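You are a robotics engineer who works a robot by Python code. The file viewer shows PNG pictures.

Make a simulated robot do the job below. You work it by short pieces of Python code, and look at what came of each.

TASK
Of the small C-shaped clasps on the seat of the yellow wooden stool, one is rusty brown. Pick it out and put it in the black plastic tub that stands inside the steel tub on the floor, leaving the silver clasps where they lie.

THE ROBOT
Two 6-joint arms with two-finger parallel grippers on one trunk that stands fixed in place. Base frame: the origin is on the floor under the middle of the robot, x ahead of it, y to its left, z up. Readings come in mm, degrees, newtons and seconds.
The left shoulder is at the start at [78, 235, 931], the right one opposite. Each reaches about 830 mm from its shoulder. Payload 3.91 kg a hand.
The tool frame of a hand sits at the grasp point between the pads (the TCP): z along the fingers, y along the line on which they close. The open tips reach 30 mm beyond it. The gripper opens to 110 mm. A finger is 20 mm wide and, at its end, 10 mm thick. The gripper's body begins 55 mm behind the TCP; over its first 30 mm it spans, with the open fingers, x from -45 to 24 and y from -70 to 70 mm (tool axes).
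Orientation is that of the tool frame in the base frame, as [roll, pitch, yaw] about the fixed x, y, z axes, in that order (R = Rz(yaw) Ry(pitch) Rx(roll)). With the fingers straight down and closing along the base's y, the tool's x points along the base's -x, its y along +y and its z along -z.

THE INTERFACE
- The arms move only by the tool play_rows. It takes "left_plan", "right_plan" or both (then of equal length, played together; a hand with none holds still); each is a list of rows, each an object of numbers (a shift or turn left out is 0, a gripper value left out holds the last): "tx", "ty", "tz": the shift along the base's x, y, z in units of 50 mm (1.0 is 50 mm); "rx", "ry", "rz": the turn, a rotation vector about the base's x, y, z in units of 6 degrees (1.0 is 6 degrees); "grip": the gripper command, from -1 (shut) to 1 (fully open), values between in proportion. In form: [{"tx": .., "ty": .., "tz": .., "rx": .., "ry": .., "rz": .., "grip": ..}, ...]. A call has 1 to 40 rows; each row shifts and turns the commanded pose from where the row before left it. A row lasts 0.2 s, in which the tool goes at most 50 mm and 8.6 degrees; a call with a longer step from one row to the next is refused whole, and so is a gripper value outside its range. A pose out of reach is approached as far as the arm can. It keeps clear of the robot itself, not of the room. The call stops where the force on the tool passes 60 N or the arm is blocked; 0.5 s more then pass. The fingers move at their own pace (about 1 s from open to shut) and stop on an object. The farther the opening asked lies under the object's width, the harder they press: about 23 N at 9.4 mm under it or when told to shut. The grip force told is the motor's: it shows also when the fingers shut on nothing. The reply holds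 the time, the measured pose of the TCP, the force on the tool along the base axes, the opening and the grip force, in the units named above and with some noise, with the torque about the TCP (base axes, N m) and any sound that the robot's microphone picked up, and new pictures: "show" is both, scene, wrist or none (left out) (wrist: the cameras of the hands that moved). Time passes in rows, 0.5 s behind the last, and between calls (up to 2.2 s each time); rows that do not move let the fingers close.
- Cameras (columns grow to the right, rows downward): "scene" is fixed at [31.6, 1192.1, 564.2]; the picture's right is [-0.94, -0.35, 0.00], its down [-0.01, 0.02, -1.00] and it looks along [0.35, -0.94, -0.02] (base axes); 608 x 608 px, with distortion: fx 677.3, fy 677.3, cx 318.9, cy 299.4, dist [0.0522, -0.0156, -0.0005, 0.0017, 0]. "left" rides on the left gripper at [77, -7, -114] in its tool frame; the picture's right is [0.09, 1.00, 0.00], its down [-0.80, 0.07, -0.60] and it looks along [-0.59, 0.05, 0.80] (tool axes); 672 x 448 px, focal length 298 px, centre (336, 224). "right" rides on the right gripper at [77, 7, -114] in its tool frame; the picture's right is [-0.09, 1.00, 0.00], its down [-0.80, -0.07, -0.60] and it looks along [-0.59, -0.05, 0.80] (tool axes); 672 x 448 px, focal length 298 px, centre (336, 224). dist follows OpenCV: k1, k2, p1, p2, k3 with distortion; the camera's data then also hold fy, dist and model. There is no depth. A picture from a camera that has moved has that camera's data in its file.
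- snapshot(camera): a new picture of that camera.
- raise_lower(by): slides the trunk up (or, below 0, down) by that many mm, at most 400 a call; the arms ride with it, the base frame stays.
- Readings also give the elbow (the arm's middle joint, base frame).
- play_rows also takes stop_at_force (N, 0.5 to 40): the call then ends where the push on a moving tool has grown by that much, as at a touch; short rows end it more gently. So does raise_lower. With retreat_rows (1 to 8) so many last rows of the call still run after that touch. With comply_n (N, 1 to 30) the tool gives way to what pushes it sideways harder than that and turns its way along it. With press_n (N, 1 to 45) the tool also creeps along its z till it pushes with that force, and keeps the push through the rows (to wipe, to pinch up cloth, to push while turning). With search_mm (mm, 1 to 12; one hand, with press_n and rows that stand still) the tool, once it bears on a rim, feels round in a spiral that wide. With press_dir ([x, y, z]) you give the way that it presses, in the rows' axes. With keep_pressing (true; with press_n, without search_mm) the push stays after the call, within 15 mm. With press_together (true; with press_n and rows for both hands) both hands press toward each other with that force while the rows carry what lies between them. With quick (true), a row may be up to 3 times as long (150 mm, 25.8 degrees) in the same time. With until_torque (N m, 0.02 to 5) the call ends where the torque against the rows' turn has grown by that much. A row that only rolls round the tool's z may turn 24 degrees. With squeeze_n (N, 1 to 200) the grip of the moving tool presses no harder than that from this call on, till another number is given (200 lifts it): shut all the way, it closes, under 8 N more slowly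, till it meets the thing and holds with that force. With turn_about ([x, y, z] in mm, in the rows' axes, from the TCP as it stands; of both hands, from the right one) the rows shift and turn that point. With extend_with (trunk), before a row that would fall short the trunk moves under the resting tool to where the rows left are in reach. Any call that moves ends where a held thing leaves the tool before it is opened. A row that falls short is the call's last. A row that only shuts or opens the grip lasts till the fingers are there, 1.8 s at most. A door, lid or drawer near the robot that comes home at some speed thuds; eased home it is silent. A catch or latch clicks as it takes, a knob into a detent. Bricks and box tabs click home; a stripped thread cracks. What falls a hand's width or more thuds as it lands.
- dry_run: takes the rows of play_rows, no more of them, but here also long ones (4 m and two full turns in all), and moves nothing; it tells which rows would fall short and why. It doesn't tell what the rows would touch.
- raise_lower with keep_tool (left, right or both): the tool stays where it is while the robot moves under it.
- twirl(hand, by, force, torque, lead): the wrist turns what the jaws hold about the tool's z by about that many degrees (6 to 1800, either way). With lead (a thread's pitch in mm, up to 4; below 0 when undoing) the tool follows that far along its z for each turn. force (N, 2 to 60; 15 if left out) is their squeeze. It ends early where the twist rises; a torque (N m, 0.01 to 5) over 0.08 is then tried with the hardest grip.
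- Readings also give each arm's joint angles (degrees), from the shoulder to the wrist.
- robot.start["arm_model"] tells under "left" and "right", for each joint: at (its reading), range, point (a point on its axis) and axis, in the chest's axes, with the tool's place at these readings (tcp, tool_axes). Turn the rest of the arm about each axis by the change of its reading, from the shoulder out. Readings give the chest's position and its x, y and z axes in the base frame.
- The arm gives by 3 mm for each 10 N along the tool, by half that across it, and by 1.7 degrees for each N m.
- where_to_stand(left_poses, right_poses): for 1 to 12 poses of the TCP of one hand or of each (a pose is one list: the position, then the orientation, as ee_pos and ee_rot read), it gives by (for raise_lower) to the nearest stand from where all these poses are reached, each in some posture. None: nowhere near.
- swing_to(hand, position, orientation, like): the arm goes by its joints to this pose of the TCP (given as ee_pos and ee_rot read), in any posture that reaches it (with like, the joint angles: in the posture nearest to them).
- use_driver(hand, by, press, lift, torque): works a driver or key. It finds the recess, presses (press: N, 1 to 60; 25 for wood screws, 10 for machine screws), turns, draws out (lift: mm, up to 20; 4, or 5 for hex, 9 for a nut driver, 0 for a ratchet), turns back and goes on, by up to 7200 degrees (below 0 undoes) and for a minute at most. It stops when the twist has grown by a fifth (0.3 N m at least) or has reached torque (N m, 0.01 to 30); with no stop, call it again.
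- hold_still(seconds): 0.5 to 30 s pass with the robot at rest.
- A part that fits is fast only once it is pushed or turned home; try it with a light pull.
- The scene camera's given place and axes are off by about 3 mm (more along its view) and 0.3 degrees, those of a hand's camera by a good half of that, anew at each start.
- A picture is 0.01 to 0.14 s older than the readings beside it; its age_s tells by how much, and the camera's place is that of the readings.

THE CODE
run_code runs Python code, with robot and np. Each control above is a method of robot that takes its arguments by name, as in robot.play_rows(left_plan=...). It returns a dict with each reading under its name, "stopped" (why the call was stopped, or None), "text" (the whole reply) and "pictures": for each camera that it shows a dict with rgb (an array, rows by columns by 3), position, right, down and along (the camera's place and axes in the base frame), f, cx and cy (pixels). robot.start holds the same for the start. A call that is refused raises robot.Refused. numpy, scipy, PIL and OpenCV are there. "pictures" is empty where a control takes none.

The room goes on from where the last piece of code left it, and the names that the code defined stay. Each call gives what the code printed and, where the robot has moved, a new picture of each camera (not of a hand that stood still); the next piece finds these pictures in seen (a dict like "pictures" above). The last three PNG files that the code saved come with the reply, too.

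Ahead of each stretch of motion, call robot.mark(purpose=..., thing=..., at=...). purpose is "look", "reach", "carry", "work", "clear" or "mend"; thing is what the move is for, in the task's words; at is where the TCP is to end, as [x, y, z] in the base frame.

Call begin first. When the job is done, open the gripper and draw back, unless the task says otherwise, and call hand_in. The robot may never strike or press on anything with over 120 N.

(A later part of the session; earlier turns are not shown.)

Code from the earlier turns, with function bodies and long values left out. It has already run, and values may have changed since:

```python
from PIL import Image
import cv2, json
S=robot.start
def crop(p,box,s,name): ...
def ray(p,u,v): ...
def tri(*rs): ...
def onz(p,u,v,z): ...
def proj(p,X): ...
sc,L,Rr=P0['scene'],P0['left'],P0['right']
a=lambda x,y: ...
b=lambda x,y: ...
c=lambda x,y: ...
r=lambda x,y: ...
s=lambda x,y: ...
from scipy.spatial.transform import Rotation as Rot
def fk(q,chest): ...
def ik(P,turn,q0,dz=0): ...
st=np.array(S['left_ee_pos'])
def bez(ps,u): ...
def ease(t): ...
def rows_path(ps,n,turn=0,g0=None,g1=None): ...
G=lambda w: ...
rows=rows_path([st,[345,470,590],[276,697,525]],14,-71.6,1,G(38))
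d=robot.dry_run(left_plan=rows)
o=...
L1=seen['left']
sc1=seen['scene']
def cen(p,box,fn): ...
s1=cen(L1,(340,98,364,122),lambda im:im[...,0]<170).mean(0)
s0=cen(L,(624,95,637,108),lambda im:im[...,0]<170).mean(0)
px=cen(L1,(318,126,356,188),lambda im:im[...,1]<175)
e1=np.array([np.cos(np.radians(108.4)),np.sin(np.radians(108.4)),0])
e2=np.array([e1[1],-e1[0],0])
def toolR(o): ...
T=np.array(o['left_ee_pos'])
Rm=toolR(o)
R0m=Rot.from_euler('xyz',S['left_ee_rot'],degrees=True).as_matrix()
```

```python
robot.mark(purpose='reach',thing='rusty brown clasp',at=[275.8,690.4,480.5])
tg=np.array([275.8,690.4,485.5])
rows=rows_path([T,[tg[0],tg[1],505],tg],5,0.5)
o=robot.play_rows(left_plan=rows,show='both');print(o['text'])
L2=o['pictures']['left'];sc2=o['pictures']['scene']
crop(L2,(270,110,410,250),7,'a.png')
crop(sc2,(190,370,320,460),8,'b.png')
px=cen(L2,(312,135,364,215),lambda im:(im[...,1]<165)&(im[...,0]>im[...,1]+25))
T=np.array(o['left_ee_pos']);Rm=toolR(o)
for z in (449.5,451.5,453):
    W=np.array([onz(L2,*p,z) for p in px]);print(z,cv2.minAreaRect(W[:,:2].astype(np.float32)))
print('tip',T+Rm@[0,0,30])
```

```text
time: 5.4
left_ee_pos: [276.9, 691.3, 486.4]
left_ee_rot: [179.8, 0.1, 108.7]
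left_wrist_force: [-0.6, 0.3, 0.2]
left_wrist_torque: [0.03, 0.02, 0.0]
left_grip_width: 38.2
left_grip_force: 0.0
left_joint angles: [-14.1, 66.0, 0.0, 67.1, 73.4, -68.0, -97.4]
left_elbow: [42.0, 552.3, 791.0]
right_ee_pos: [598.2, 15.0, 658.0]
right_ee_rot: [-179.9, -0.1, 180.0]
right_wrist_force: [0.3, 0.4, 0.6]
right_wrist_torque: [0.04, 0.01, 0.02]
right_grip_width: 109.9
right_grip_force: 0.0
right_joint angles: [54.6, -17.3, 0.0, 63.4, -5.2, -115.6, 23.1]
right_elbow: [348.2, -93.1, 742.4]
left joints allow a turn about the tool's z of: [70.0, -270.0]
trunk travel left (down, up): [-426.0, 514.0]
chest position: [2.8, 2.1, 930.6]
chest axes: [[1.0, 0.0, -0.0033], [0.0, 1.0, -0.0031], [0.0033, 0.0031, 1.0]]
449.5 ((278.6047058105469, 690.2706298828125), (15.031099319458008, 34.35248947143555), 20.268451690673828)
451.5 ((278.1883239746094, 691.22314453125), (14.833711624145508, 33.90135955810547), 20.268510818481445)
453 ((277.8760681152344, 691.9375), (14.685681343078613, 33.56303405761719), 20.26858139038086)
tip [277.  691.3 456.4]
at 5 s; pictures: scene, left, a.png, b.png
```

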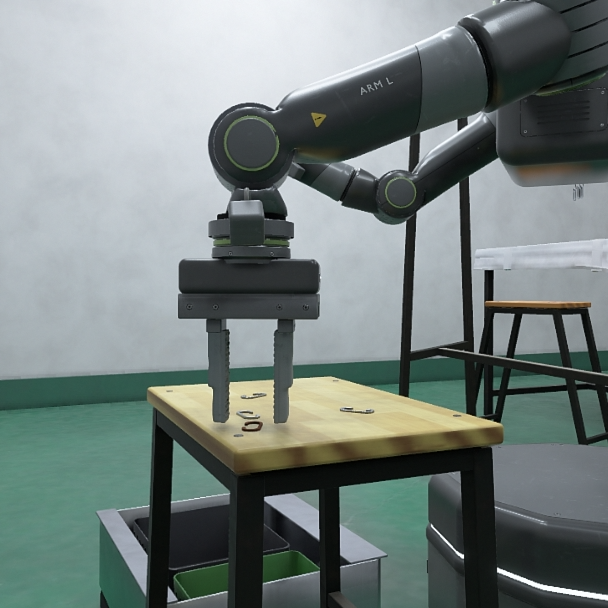

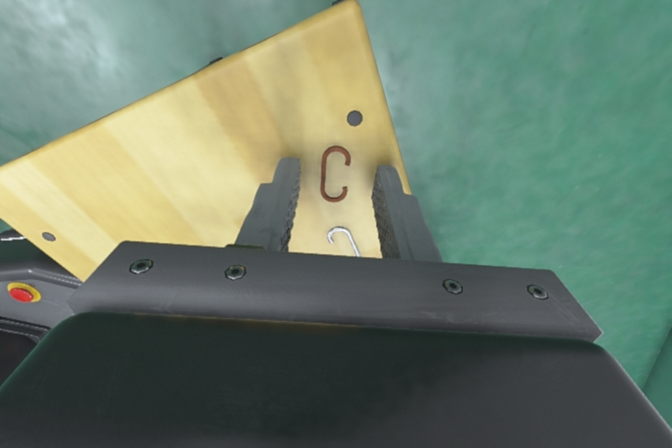

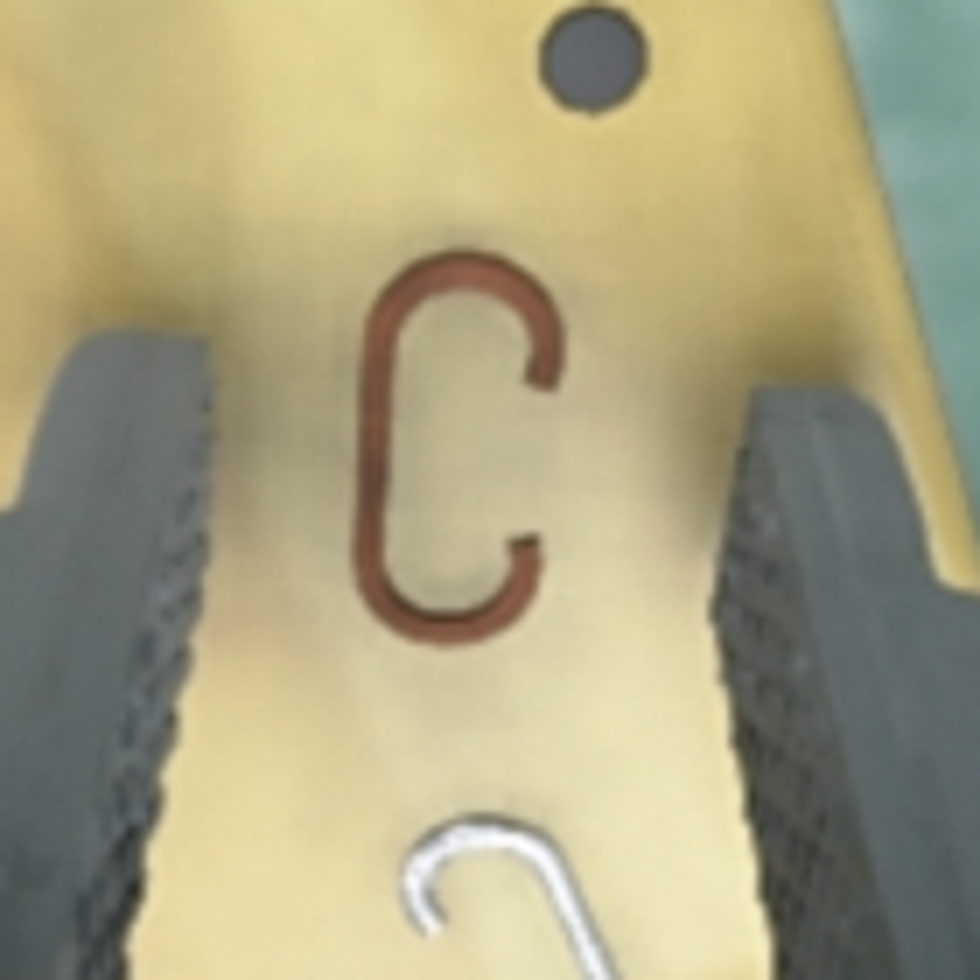

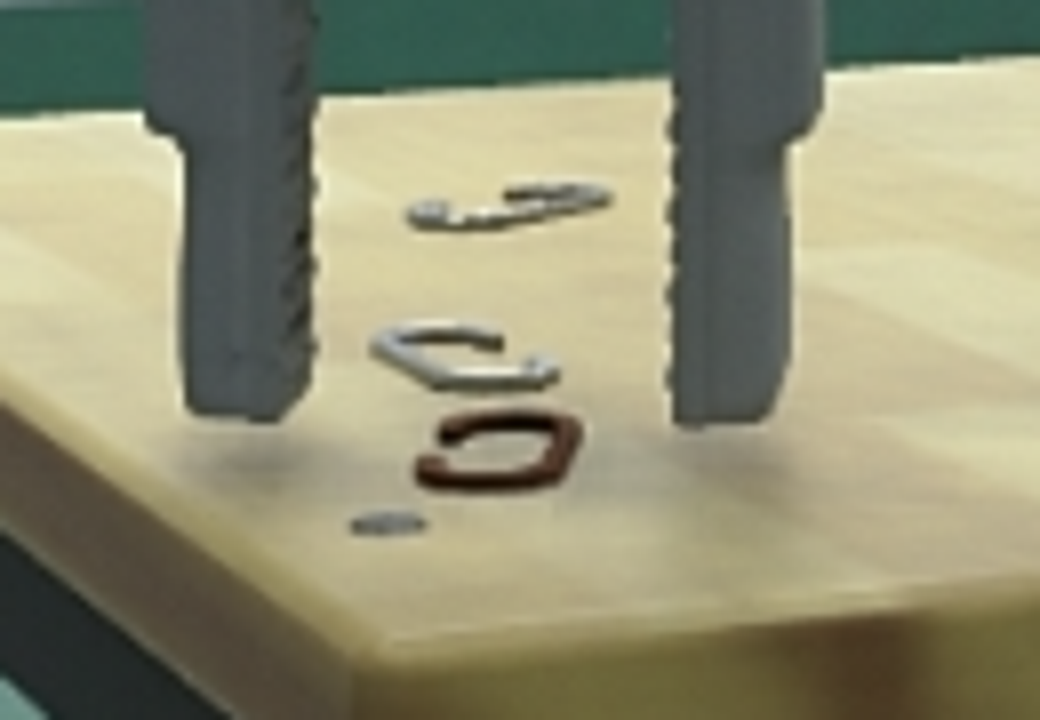

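```python
rows=[dict(tz=-2/50,rz=0.08),dict(tz=-2/50,rz=0.08)]+[dict(tz=-0.8/50)]*8
o=robot.play_rows(left_plan=rows,stop_at_force=2,show='both');print(o['text'])
crop(o['pictures']['left'],(270,110,410,250),7,'a.png')
crop(o['pictures']['scene'],(190,370,320,460),8,'b.png')
```

```text
time: 7.2
left_ee_pos: [277.5, 691.2, 479.6]
left_ee_rot: [179.9, 0.1, 109.5]
left_wrist_force: [0.3, 0.3, 1.1]
left_wrist_torque: [-0.02, 0.01, -0.03]
left_grip_width: 38.2
left_grip_force: 0.1
left_joint angles: [-13.3, 65.1, 0.0, 66.2, 72.5, -68.2, -97.1]
left_elbow: [44.7, 549.5, 783.3]
right_ee_pos: [598.2, 15.0, 657.9]
right_ee_rot: [-179.9, -0.1, 180.0]
right_wrist_force: [-0.7, -0.4, -1.2]
right_wrist_torque: [0.01, 0.01, -0.01]
right_grip_width: 109.9
right_grip_force: 0.1
right_joint angles: [54.7, -17.3, 0.0, 63.3, -5.2, -115.6, 23.1]
right_elbow: [348.2, -93.1, 742.4]
left joints allow a turn about the tool's z of: [70.0, -270.0]
trunk travel left (down, up): [-426.0, 514.0]
chest position: [2.7, 2.0, 930.6]
chest axes: [[1.0, 0.0, -0.0032], [0.0, 1.0, -0.003], [0.0032, 0.003, 1.0]]
stopped in row 7 (left hand): the force on the tool changed by as much as was asked; the commanded pose now lies on the row's line, as far along as the tool got
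at 7 s; pictures: scene, left, a.png, b.png
```

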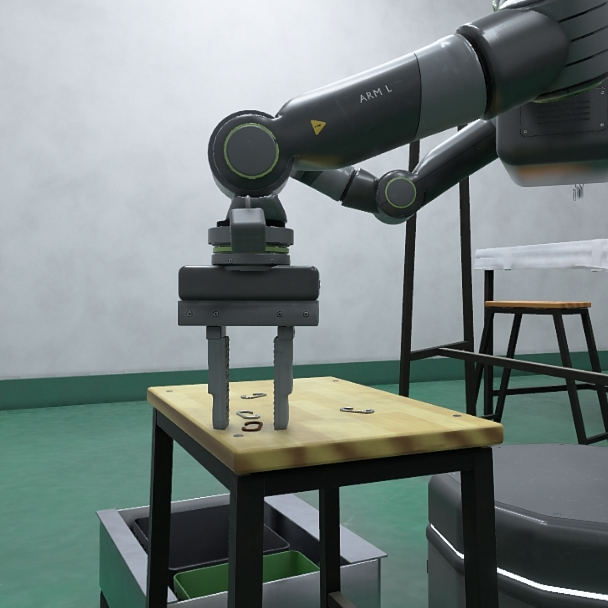

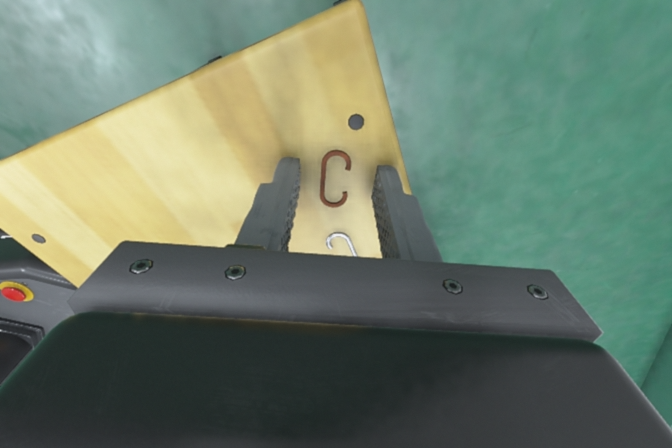

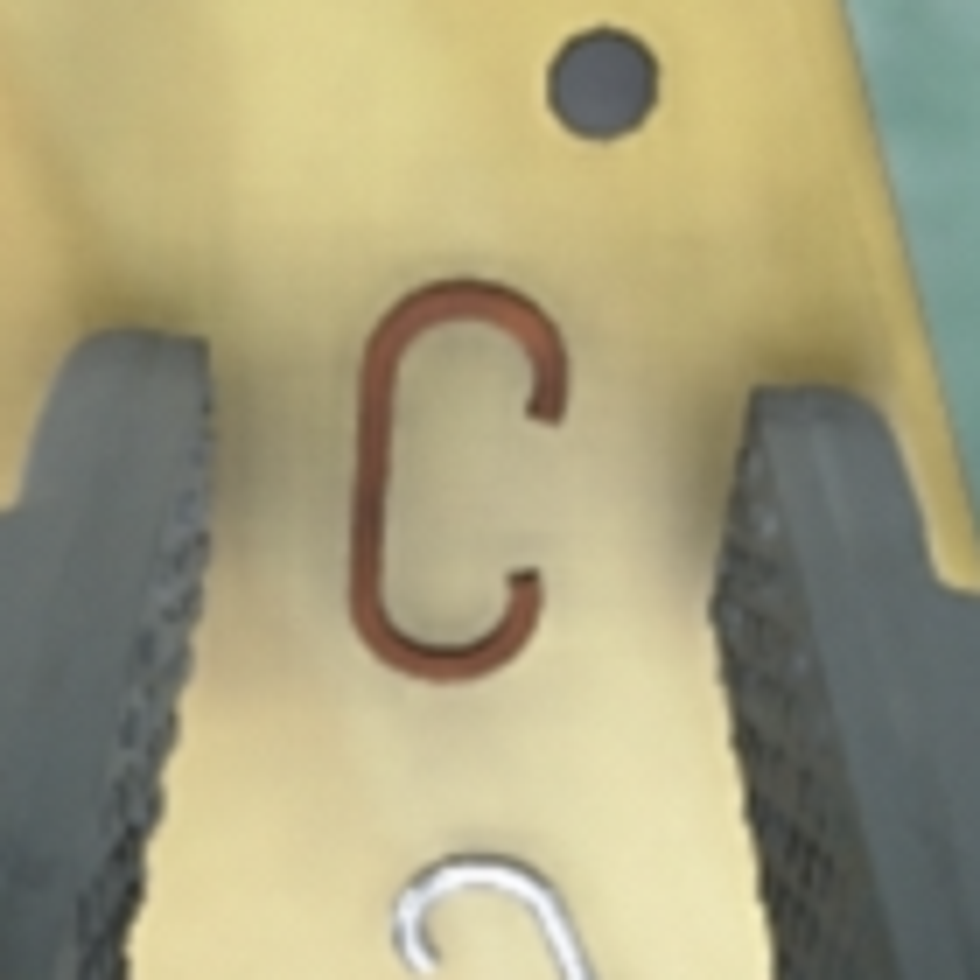

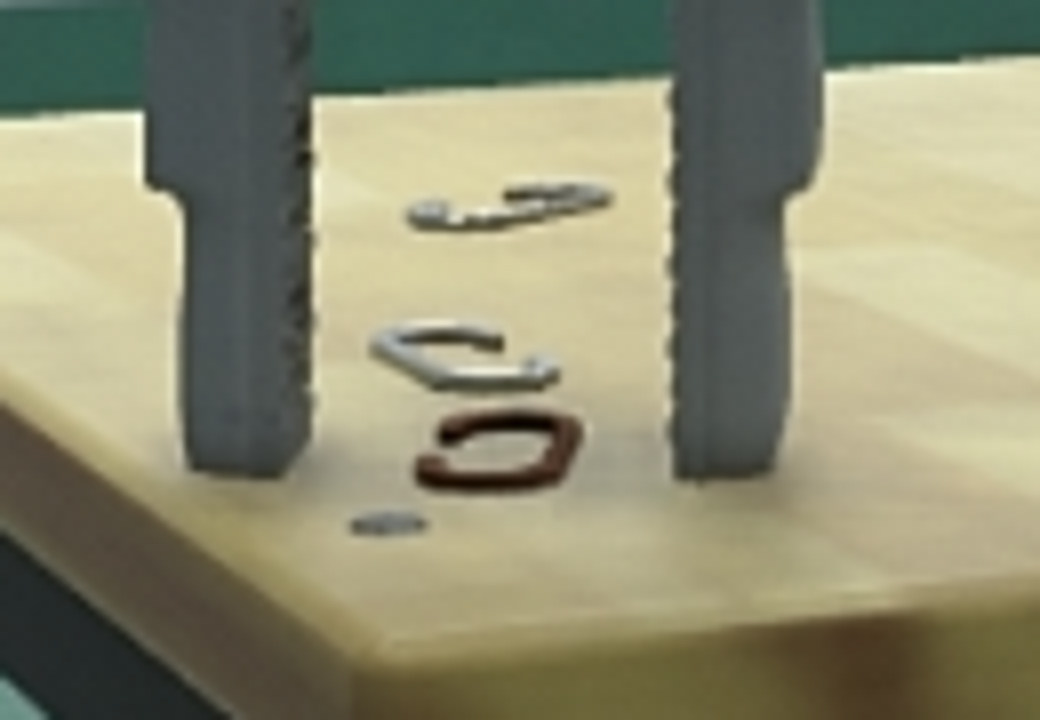

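```python
o=robot.play_rows(left_plan=[dict(grip=-1)],squeeze_n=12,show='both');print(o['text'])
crop(o['pictures']['left'],(270,110,410,250),7,'a.png')
crop(o['pictures']['scene'],(190,370,320,460),8,'b.png')
```

```text
time: 9.0
left_ee_pos: [277.1, 691.0, 479.7]
left_ee_rot: [179.8, 0.2, 110.1]
left_wrist_force: [0.4, -0.5, 1.4]
left_mean force: [0.17, 0.31, 1.19]
left_wrist_torque: [-0.05, 0.0, 0.02]
left_grip_width: 13.6
left_grip_force: 11.3
left_joint angles: [-13.6, 65.2, 0.0, 66.3, 72.8, -67.8, -96.7]
left_elbow: [46.3, 550.7, 785.1]
right_ee_pos: [598.1, 15.0, 658.0]
right_ee_rot: [-179.9, -0.1, 180.0]
right_wrist_force: [0.3, 0.1, -0.9]
right_mean force: [-0.12, -0.18, -0.04]
right_wrist_torque: [0.0, 0.02, -0.01]
right_grip_width: 109.9
right_grip_force: 0.1
right_joint angles: [54.7, -17.3, 0.0, 63.3, -5.2, -115.6, 23.1]
right_elbow: [348.2, -93.1, 742.4]
left joints allow a turn about the tool's z of: [70.0, -270.0]
trunk travel left (down, up): [-426.0, 514.0]
chest position: [2.6, 1.9, 930.6]
chest axes: [[1.0, 0.0, -0.0032], [0.0, 1.0, -0.0029], [0.0032, 0.0029, 1.0]]
at 9 s; pictures: scene, left, a.png, b.png
```

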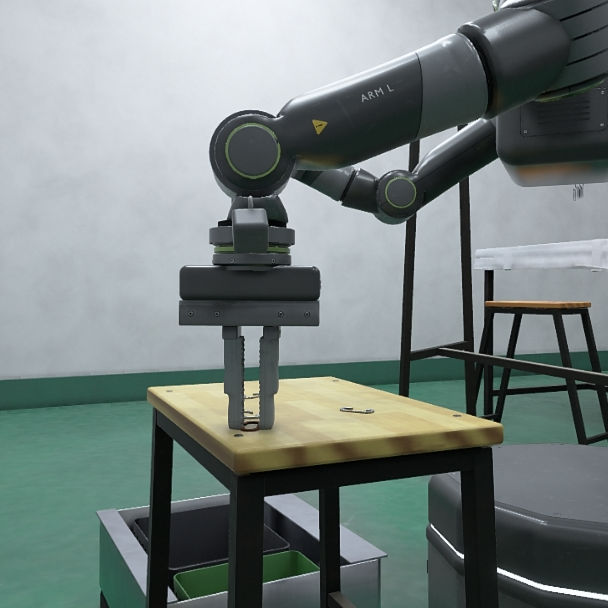

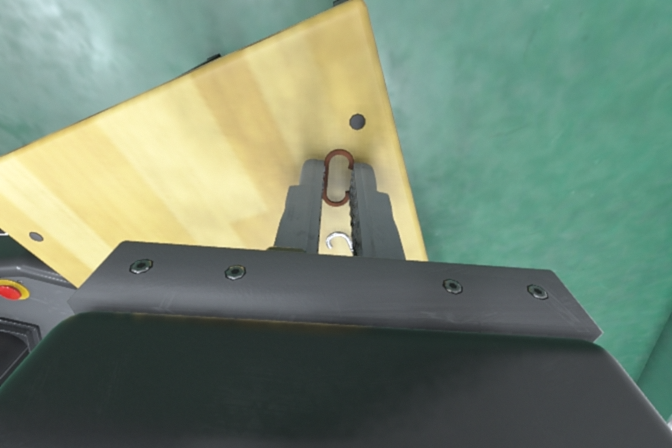

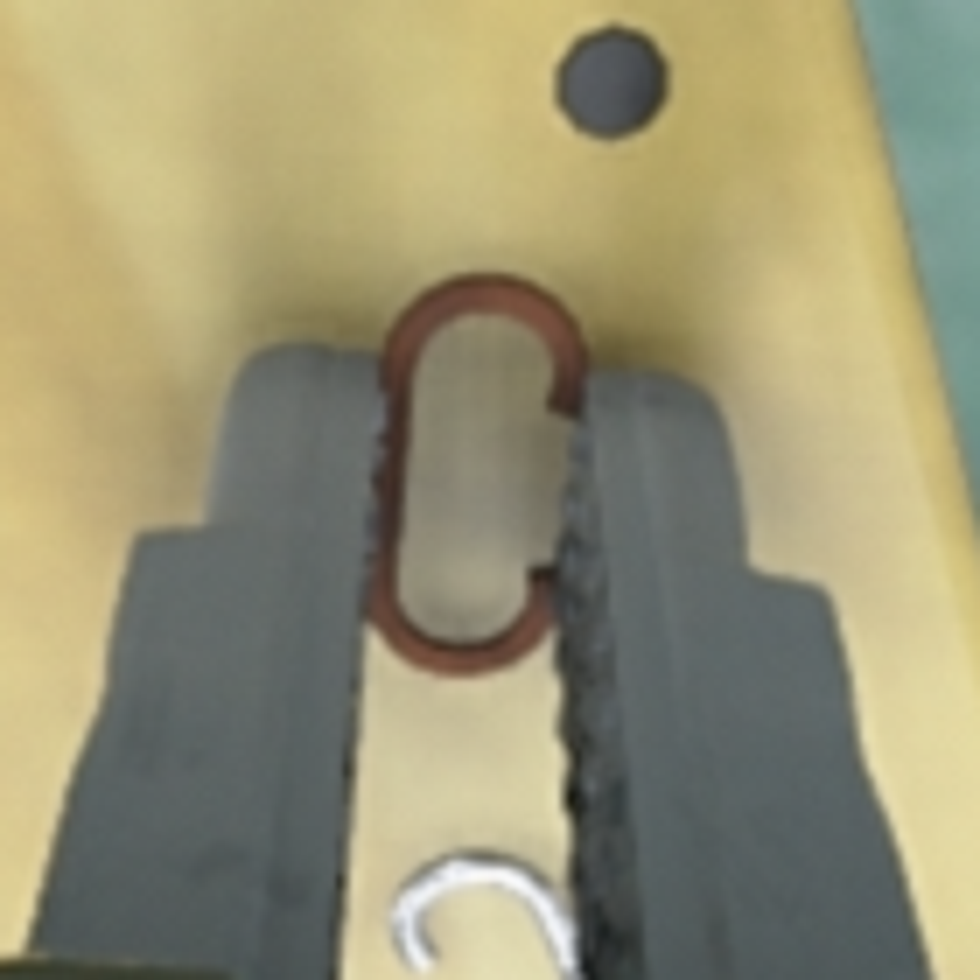

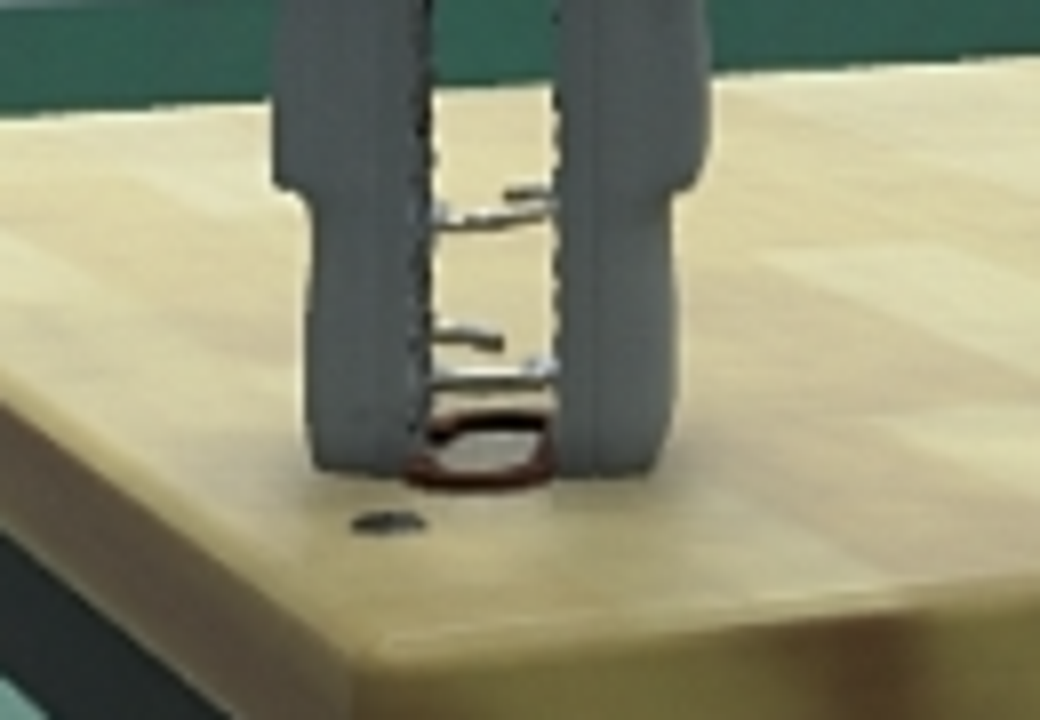

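```python
robot.mark(purpose='carry',thing='rusty brown clasp',at=[600,197,88])
T=np.array(o['left_ee_pos'])
rows=rows_path([T,T+[0,0,35],T+[10,-15,48]],5)
o=robot.play_rows(left_plan=rows,show='both');print(o['text'])
crop(o['pictures']['left'],(270,110,410,250),7,'a.png')
crop(o['pictures']['scene'],(190,340,320,460),8,'b.png')
T=np.array(o['left_ee_pos'])
rows=rows_path([T,[390,520,545],[570,245,545],[600,197,440]],18)
print(robot.dry_run(left_plan=rows)['text'])
```

```text
time: 10.4
left_ee_pos: [287.2, 675.8, 529.1]
left_ee_rot: [179.9, 0.2, 110.1]
left_wrist_force: [-0.4, -0.8, 1.0]
left_wrist_torque: [-0.01, -0.01, 0.02]
left_grip_width: 13.5
left_grip_force: 11.3
left_joint angles: [-18.2, 72.5, 0.0, 76.2, 78.0, -68.5, -88.8]
left_elbow: [34.7, 570.7, 830.5]
right_ee_pos: [598.3, 14.9, 657.9]
right_ee_rot: [-179.9, -0.1, 180.0]
right_wrist_force: [-0.1, 0.4, 0.4]
right_wrist_torque: [0.04, 0.0, -0.04]
right_grip_width: 109.9
right_grip_force: 0.0
right_joint angles: [54.7, -17.2, 0.0, 63.3, -5.2, -115.6, 23.1]
right_elbow: [348.2, -93.1, 742.4]
left joints allow a turn about the tool's z of: [80.0, -260.0]
trunk travel left (down, up): [-426.0, 514.0]
chest position: [2.8, 2.1, 930.6]
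chest axes: [[1.0, 0.0, -0.0033], [0.0, 1.0, -0.0031], [0.0033, 0.0031, 1.0]]
every row is in reach
at 10 s; pictures: scene, left, a.png, b.png
```

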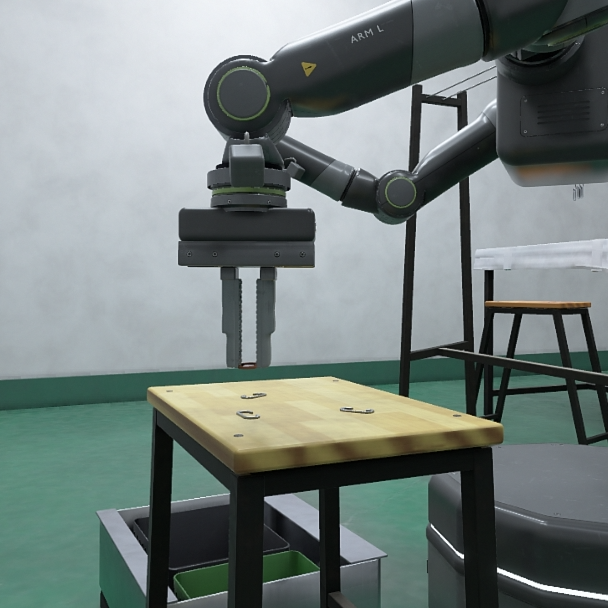

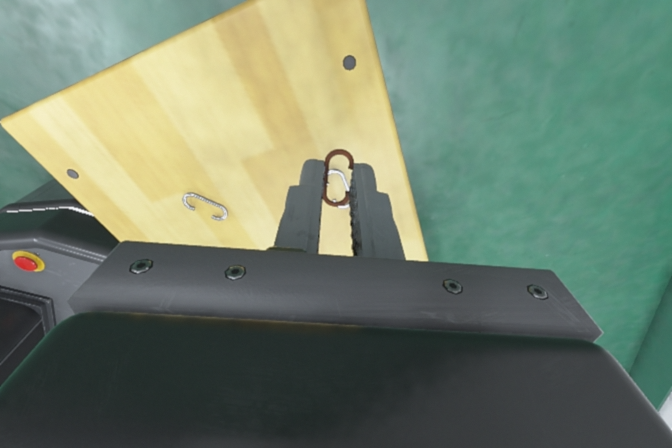

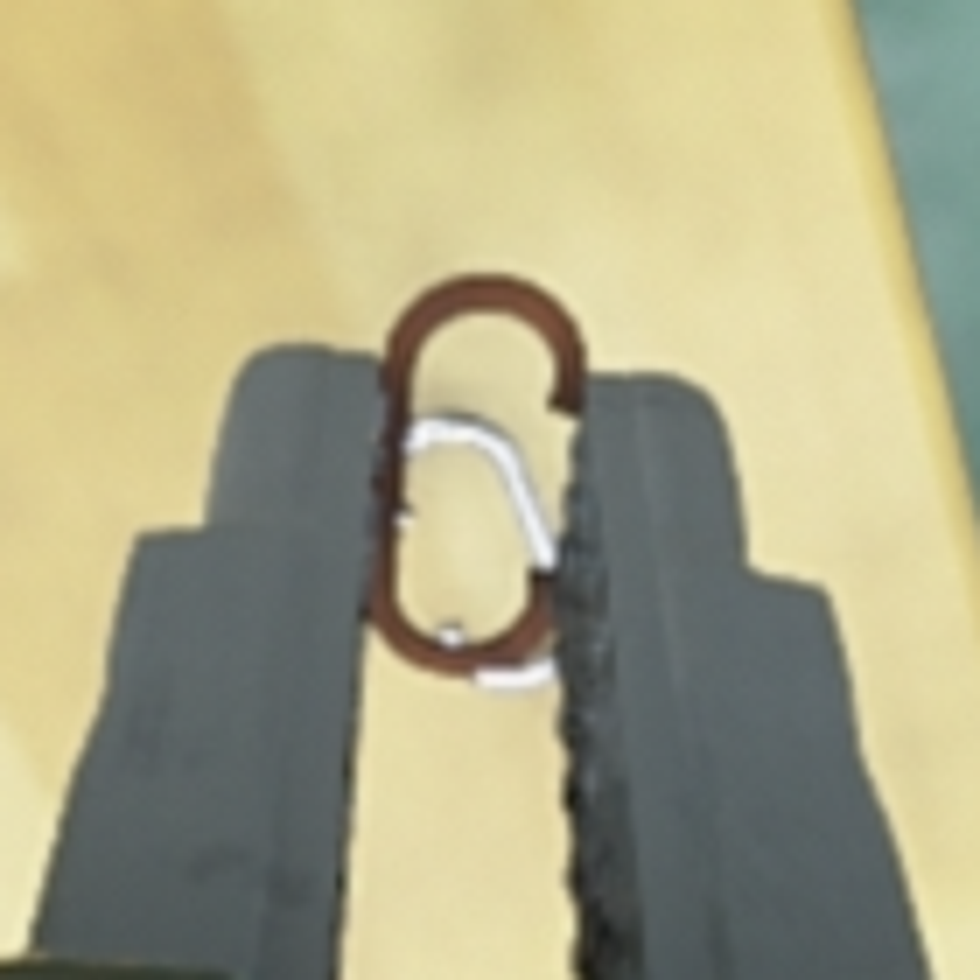

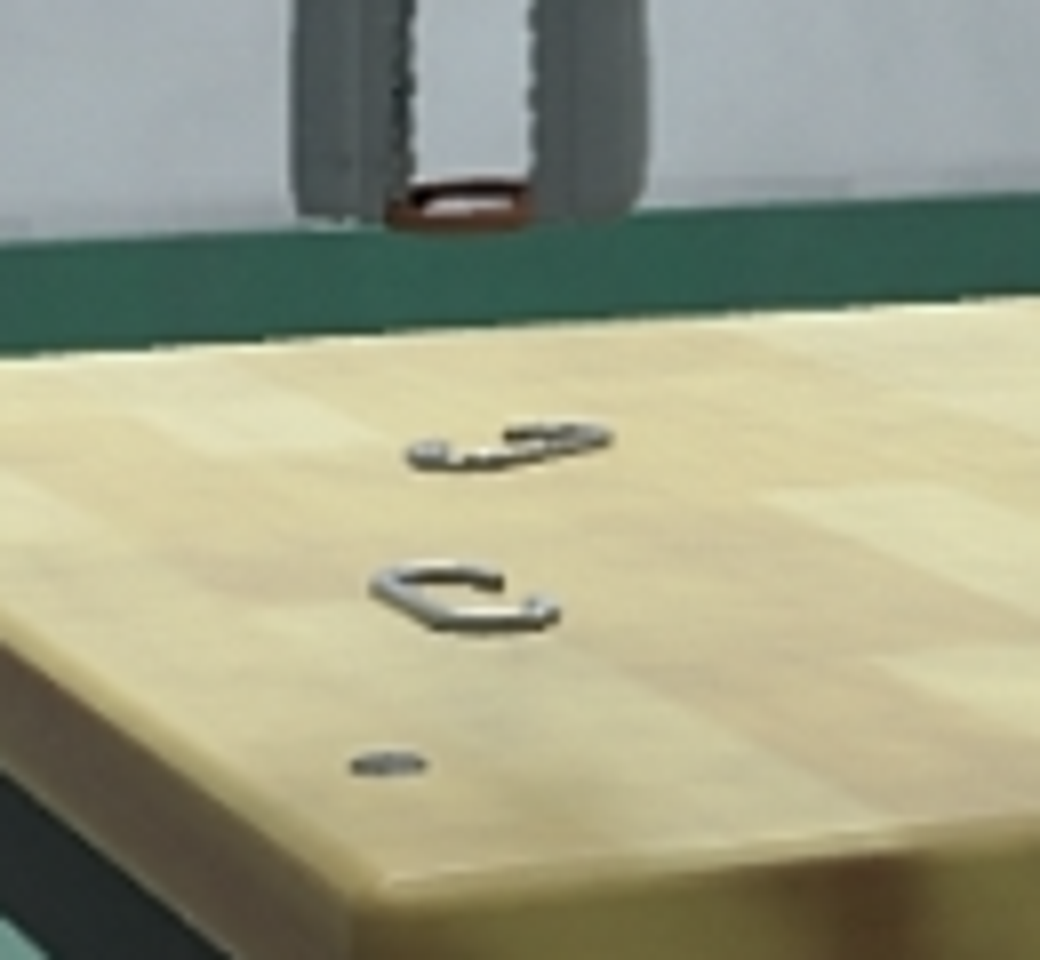

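```python
rows=rows_path([T,[390,520,540],[560,255,530],[600,197,470]],18)
o=robot.play_rows(left_plan=rows,show='both');print(o['text'])
L3=o['pictures']['left']
crop(L3,(170,30,500,260),4,'a.png')
print((proj(L3,[600,197,50])-[170,30])*4)
```

```text
time: 14.4
left_ee_pos: [599.1, 195.9, 469.1]
left_ee_rot: [179.9, 0.1, 110.1]
left_wrist_force: [0.6, 0.2, -0.3]
left_wrist_torque: [0.0, 0.01, 0.03]
left_grip_width: 13.5
left_grip_force: 11.7
left_joint angles: [35.9, 2.5, 0.0, 60.0, 4.7, -94.3, -62.6]
left_elbow: [309.2, 228.6, 657.8]
right_ee_pos: [598.3, 14.9, 658.0]
right_ee_rot: [-179.9, -0.1, 180.0]
right_wrist_force: [1.3, -0.6, 0.2]
right_wrist_torque: [0.02, -0.01, -0.01]
right_grip_width: 109.9
right_grip_force: 0.0
right_joint angles: [54.6, -17.5, 0.0, 63.5, -5.6, -115.8, 23.2]
right_elbow: [346.5, -90.7, 741.1]
left joints allow a turn about the tool's z of: [110.0, -230.0]
trunk travel left (down, up): [-426.0, 514.0]
chest position: [5.1, 0.4, 931.6]
chest axes: [[1.0, 0.0, -0.0049], [0.0, 1.0, -0.0009], [0.0049, 0.0009, 1.0]]
[662.9 127. ]
at 14 s; pictures: scene, left, a.png
```

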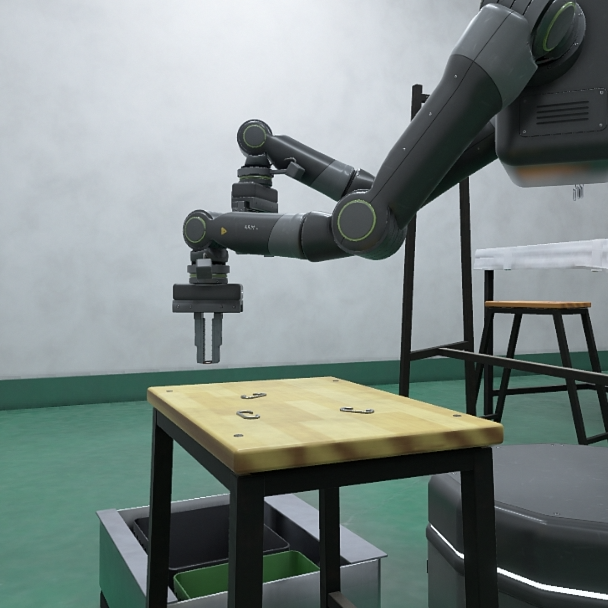

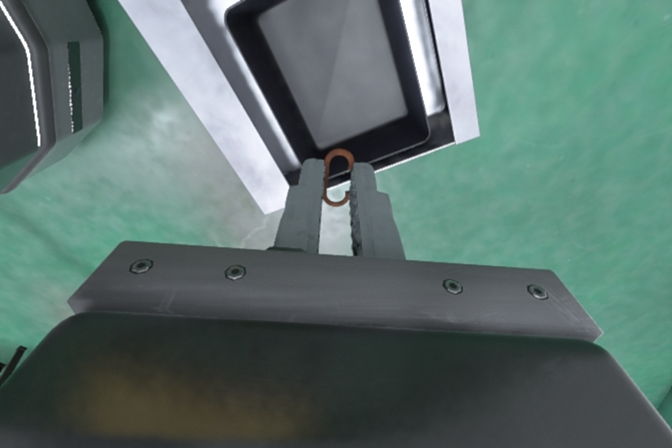

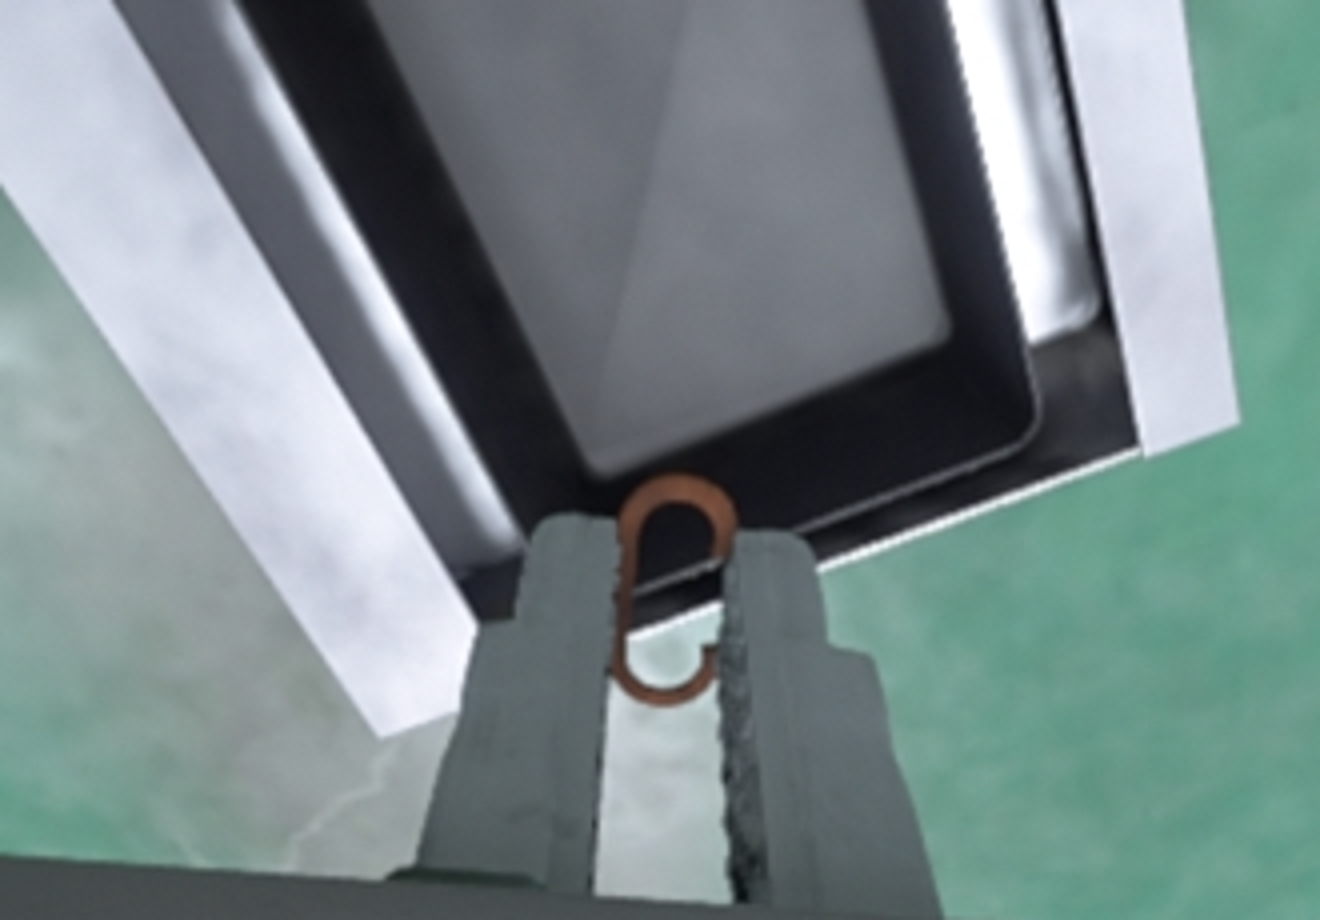

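```python
t=lambda x,y:(170+x/4,30+y/4)
print('floor far', *tri(ray(Rr,*r(485,457)),ray(L,*c(483,725)),ray(L3,*t(950,338))))
print('floor right', *tri(ray(Rr,*r(268,262)),ray(L3,*t(597,477))))
print('steel far',*tri(ray(sc,*s(65,166)),ray(Rr,*r(592,643)),ray(L3,*t(1240,421))))
print('near rim',onz(L3,226,13,148),'near floor',onz(L3,257,17,45))
```

```text
floor far [748.  177.9  52.6] [1.3, 2.3, 1.2]
floor right [632.7  54.7  57.4] [0.4, 0.4]
steel far [817.6 215.9 166.7] [0.3, 1.3, 1.4]
near rim [453.5 200.5 148. ] near floor [469.4 200.   45. ]
at 14 s; pictures: none, as the robot has not moved
```

```python
for z in (260,280,300,320):
    print(z,[onz(sc,*q,z)[:2] for q in [(432,477),(450,488),(500,510),(560,527),(600,530),(500,447)]])
for z in (150,200,280):
    print('hand',z,[onz(L3,*q,z)[:2] for q in [(28,25),(38,143),(103,35),(103,120),(5,190)]])
im=seen['scene']['rgb'].copy()
for X in ([309,229,328],[309,229,273],[346,-91,411],[598,15,298]):
    cv2.circle(im,tuple(int(v) for v in proj(sc,X)),4,(255,0,0),-1)
Image.fromarray(im).resize((1216,1216)).save('a.png')
```

```text
260 [array([242.5, 125.6]), array([206.1, 173.4]), array([126.5, 247.7]), array([ 50.2, 285.4]), array([  4.2, 277.5]), array([ 163.2, -119.4])]
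280 [array([228.6, 195.8]), array([194.6, 240.4]), array([120.2, 309.8]), array([ 49., 345.]), array([  6. , 337.6]), array([154.5, -33.2])]
300 [array([214.8, 265.9]), array([183.1, 307.4]), array([114. , 371.9]), array([ 47.8, 404.6]), array([  7.8, 397.8]), array([145.9,  53. ])]
320 [array([200.9, 336. ]), array([171.6, 374.3]), array([107.8, 434. ]), array([ 46.5, 464.2]), array([  9.6, 457.9]), array([137.2, 139.3])]
hand 150 [array([239.9,  87. ]), array([234.3, -79.3]), array([322. , 114.3]), array([322.6,   0.1]), array([ 175.4, -196.7])]
hand 200 [array([277.6, 107.5]), array([272.6, -39.6]), array([350.2, 131.7]), array([350.7,  30.6]), array([ 220.5, -143.5])]
hand 280 [array([337.9, 140.3]), array([333.9,  23.8]), array([395.4, 159.5]), array([395.8,  79.4]), array([292.7, -58.4])]
at 14 s; pictures: a.png
```

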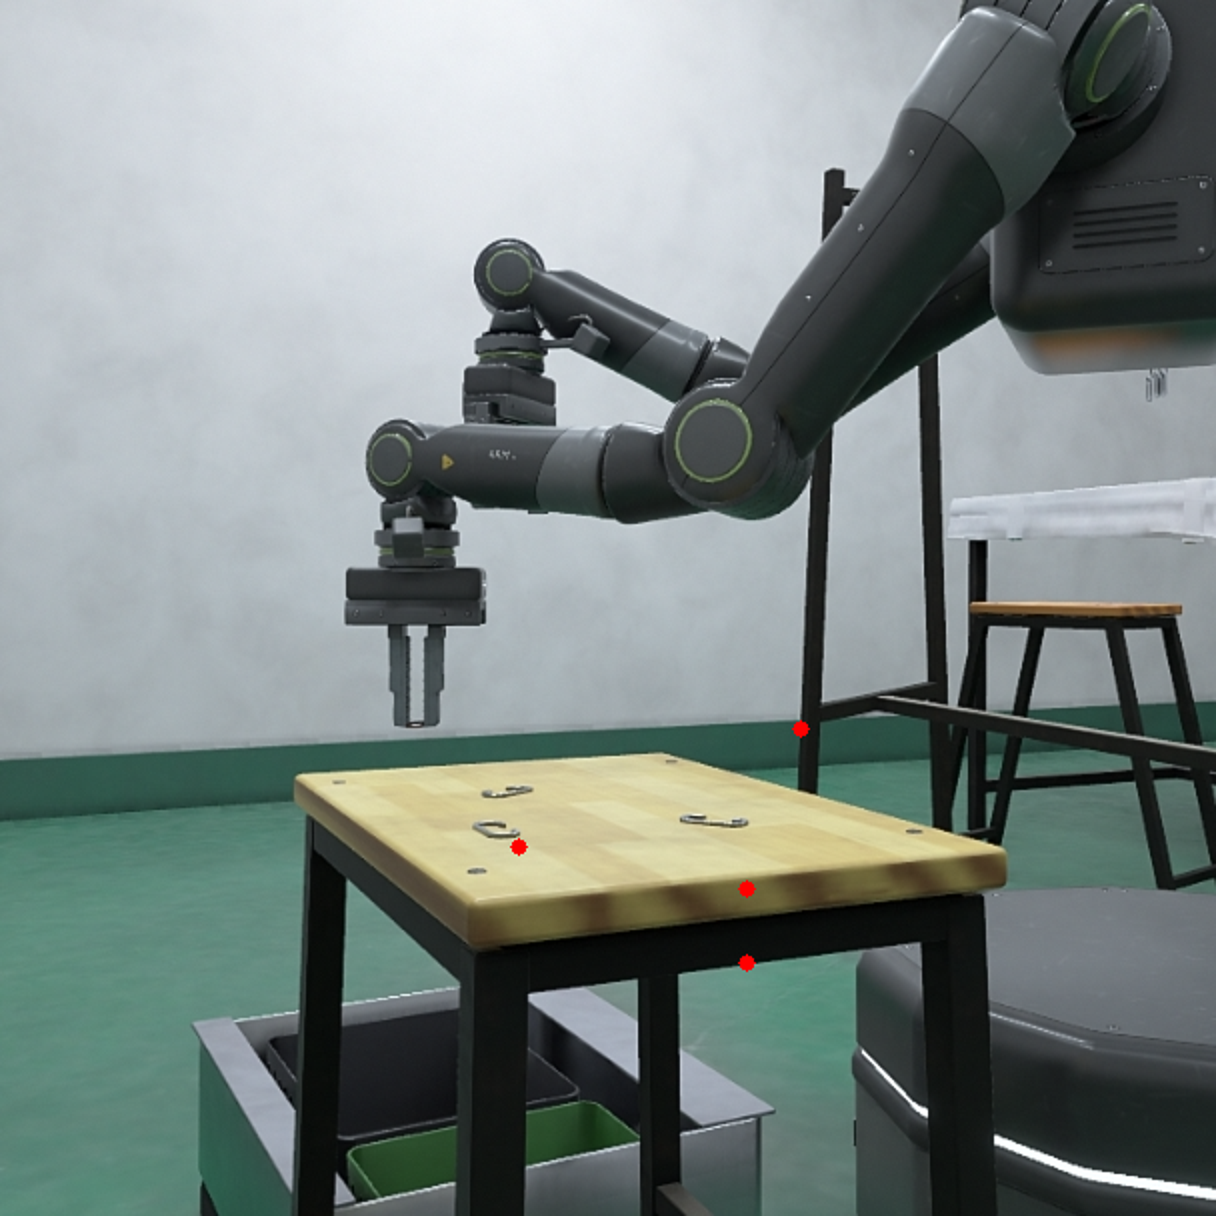

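```python
o=robot.raise_lower(by=-330);print(o['text'])
print(robot.dry_run(left_plan=[dict(tz=-1.0),dict(tz=-0.3)])['text'])
```

```text
time: 19.0
left_ee_pos: [600.0, 195.8, 140.6]
left_ee_rot: [179.9, 0.2, 110.1]
left_wrist_force: [0.0, -0.4, -0.1]
left_wrist_torque: [-0.05, -0.03, -0.02]
left_grip_width: 13.5
left_grip_force: 11.0
left_joint angles: [36.2, 2.6, 0.0, 59.5, 4.8, -94.1, -62.6]
left_elbow: [305.7, 232.8, 332.6]
right_ee_pos: [599.4, 14.6, 328.5]
right_ee_rot: [-179.9, -0.1, 180.0]
right_wrist_force: [-0.1, 0.2, 0.4]
right_wrist_torque: [0.02, 0.04, -0.02]
right_grip_width: 109.9
right_grip_force: 0.0
right_joint angles: [54.9, -17.4, 0.0, 63.1, -5.4, -115.6, 23.3]
right_elbow: [349.9, -93.8, 412.4]
trunk travel left (down, up): [-96.0, 844.0]
chest position: [3.1, 0.5, 601.3]
chest axes: [[1.0, 0.0, -0.0049], [0.0, 1.0, -0.0009], [0.0049, 0.0009, 1.0]]
every row is in reach
at 19 s; pictures: scene, right, left
```

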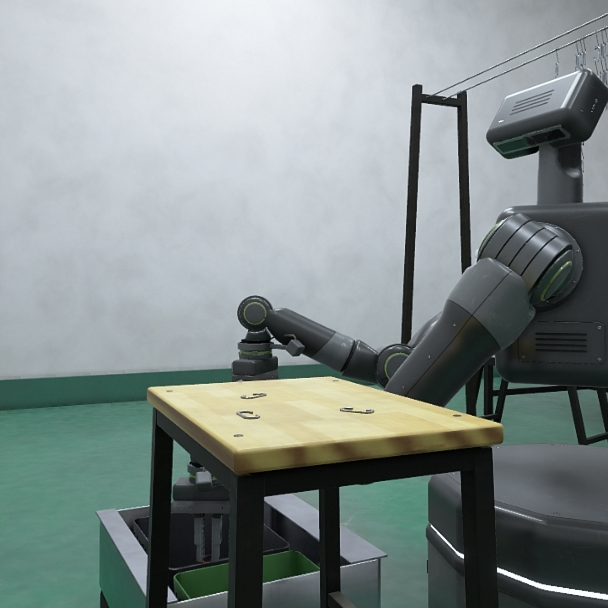

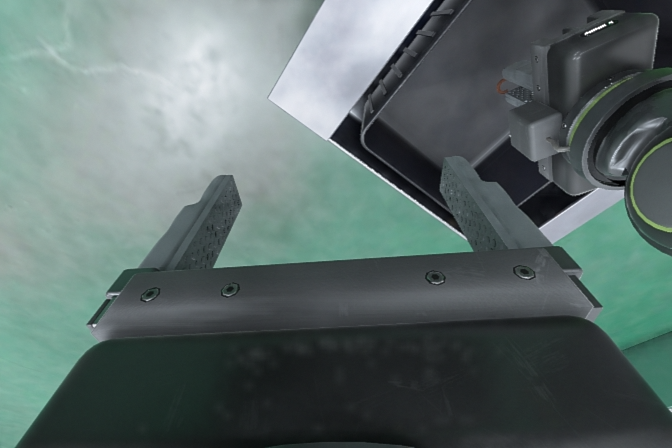

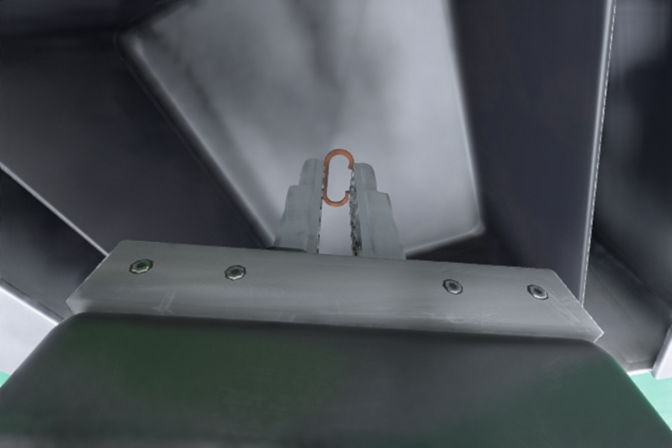

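```python
L4=seen['left']
f1=tri(ray(L3,257,17),ray(L4,118,36));f2=tri(ray(L3,*t(950,338)),ray(L4,484,233),ray(Rr,*r(485,457)))
print(f1,f2)
zf=max(f1[0][2],f2[0][2]);print(zf)
assert 42<zf<66
T=np.array(o['left_ee_pos'])
tg=np.array([605,199,zf+30+9])
robot.mark(purpose='carry',thing='rusty brown clasp',at=[605,199,float(zf+30)])
rows=rows_path([T,[605,199,120],tg],9)+[dict(tz=-1.5/50)]*10
o=robot.play_rows(left_plan=rows,stop_at_force=2);print(o['text'])
```

```text
(array([474.6, 205.2,  78. ]), [1.4, 1.4]) (array([746.1, 176.8,  57.7]), [0.7, 0.7, 1.1])
77.96640658398074
Traceback (most recent call last):
  File "code17", line 6, in <module>
    assert 42<zf<66
           ^^^^^^^^
AssertionError
at 19 s; pictures: none, as the robot has not moved
```

```python
crop(L3,(210,0,330,80),8,'a.png')
crop(L4,(60,0,260,130),5,'b.png')
for z in (50,57,65,78):
    X=onz(L4,118,36,z);print(z,X,(proj(L3,X)-[210,0])*8)
```

```text
50 [459.2 197.2  50. ] [311.8 124.8]
57 [462.8 199.5  57. ] [326.2 122.6]
65 [467.  202.1  65. ] [343.1 120. ]
78 [473.9 206.5  78. ] [371.7 115.7]
at 19 s; pictures: a.png, b.png
```

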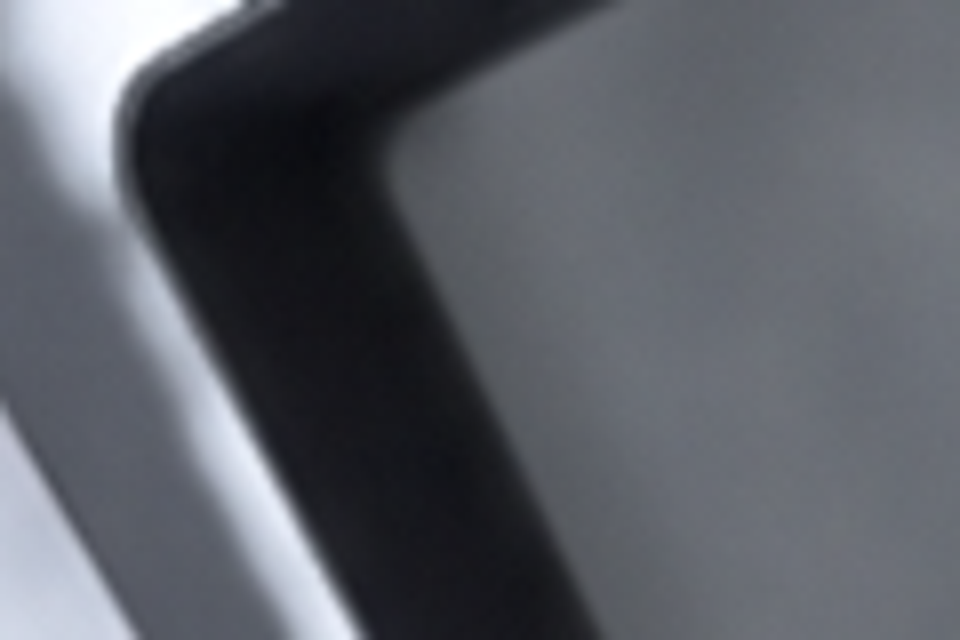

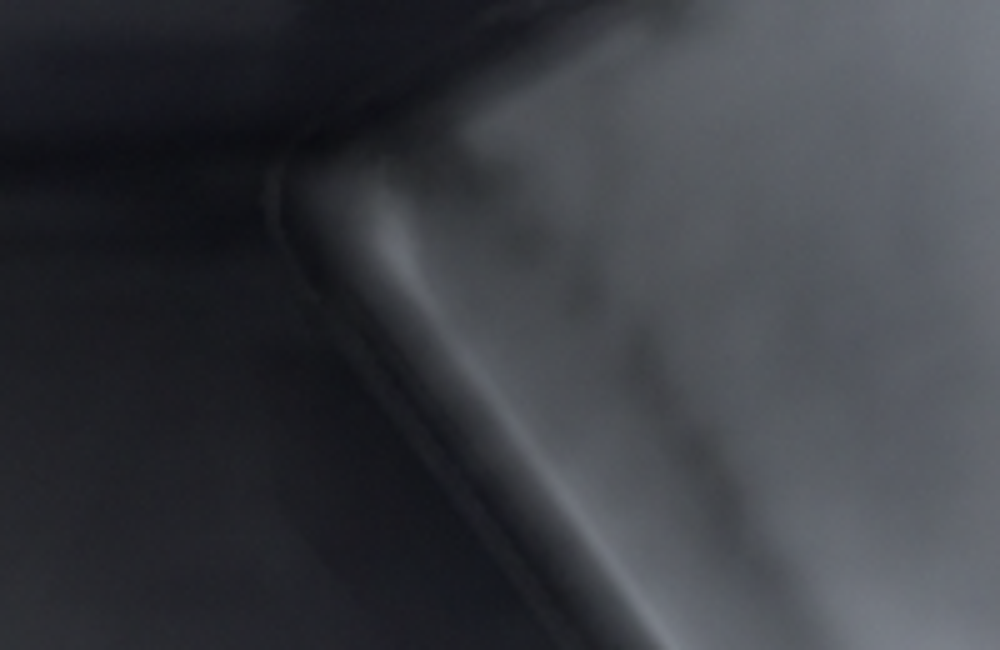

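```python
print(tri(ray(L3,258.5,19),ray(L4,135,43)))
T=np.array(o['left_ee_pos'])
tg=np.array([605,199,100])
robot.mark(purpose='carry',thing='rusty brown clasp',at=[605,199,85])
dd=(tg-T)/9/50
rows=[dict(tx=float(dd[0]),ty=float(dd[1]),tz=float(dd[2]))]*9+[dict(tz=-3/50)]*2+[dict(tz=-1.6/50)]*10
o=robot.play_rows(left_plan=rows,stop_at_force=2);print(o['text'])
```

```text
(array([474.9, 201.3,  62.9]), [0.6, 0.6])
time: 23.3
left_ee_pos: [606.0, 199.4, 82.8]
left_ee_rot: [179.8, 0.1, 110.1]
left_wrist_force: [0.4, -0.1, 0.6]
left_wrist_torque: [0.0, -0.01, -0.02]
left_grip_width: 13.5
left_grip_force: 11.4
left_joint angles: [38.7, 2.7, 0.0, 43.6, 5.2, -80.6, -63.5]
left_elbow: [322.2, 231.9, 337.9]
right_ee_pos: [598.2, 15.4, 326.6]
right_ee_rot: [-179.9, -0.1, 180.0]
right_wrist_force: [0.2, 0.6, 0.8]
right_wrist_torque: [-0.01, 0.02, -0.02]
right_grip_width: 109.9
right_grip_force: 0.1
right_joint angles: [54.9, -17.4, 0.0, 63.1, -5.4, -115.5, 23.2]
right_elbow: [349.9, -93.8, 412.4]
left joints allow a turn about the tool's z of: [100.0, -230.0]
trunk travel left (down, up): [-97.0, 843.0]
chest position: [3.1, 0.5, 601.6]
chest axes: [[1.0, 0.0, -0.0048], [0.0, 1.0, -0.0009], [0.0048, 0.0009, 1.0]]
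stopped in row 19 (left hand): the force on the tool changed by as much as was asked; the commanded pose now lies on the row's line, as far along as the tool got
at 23 s; pictures: scene, left
```

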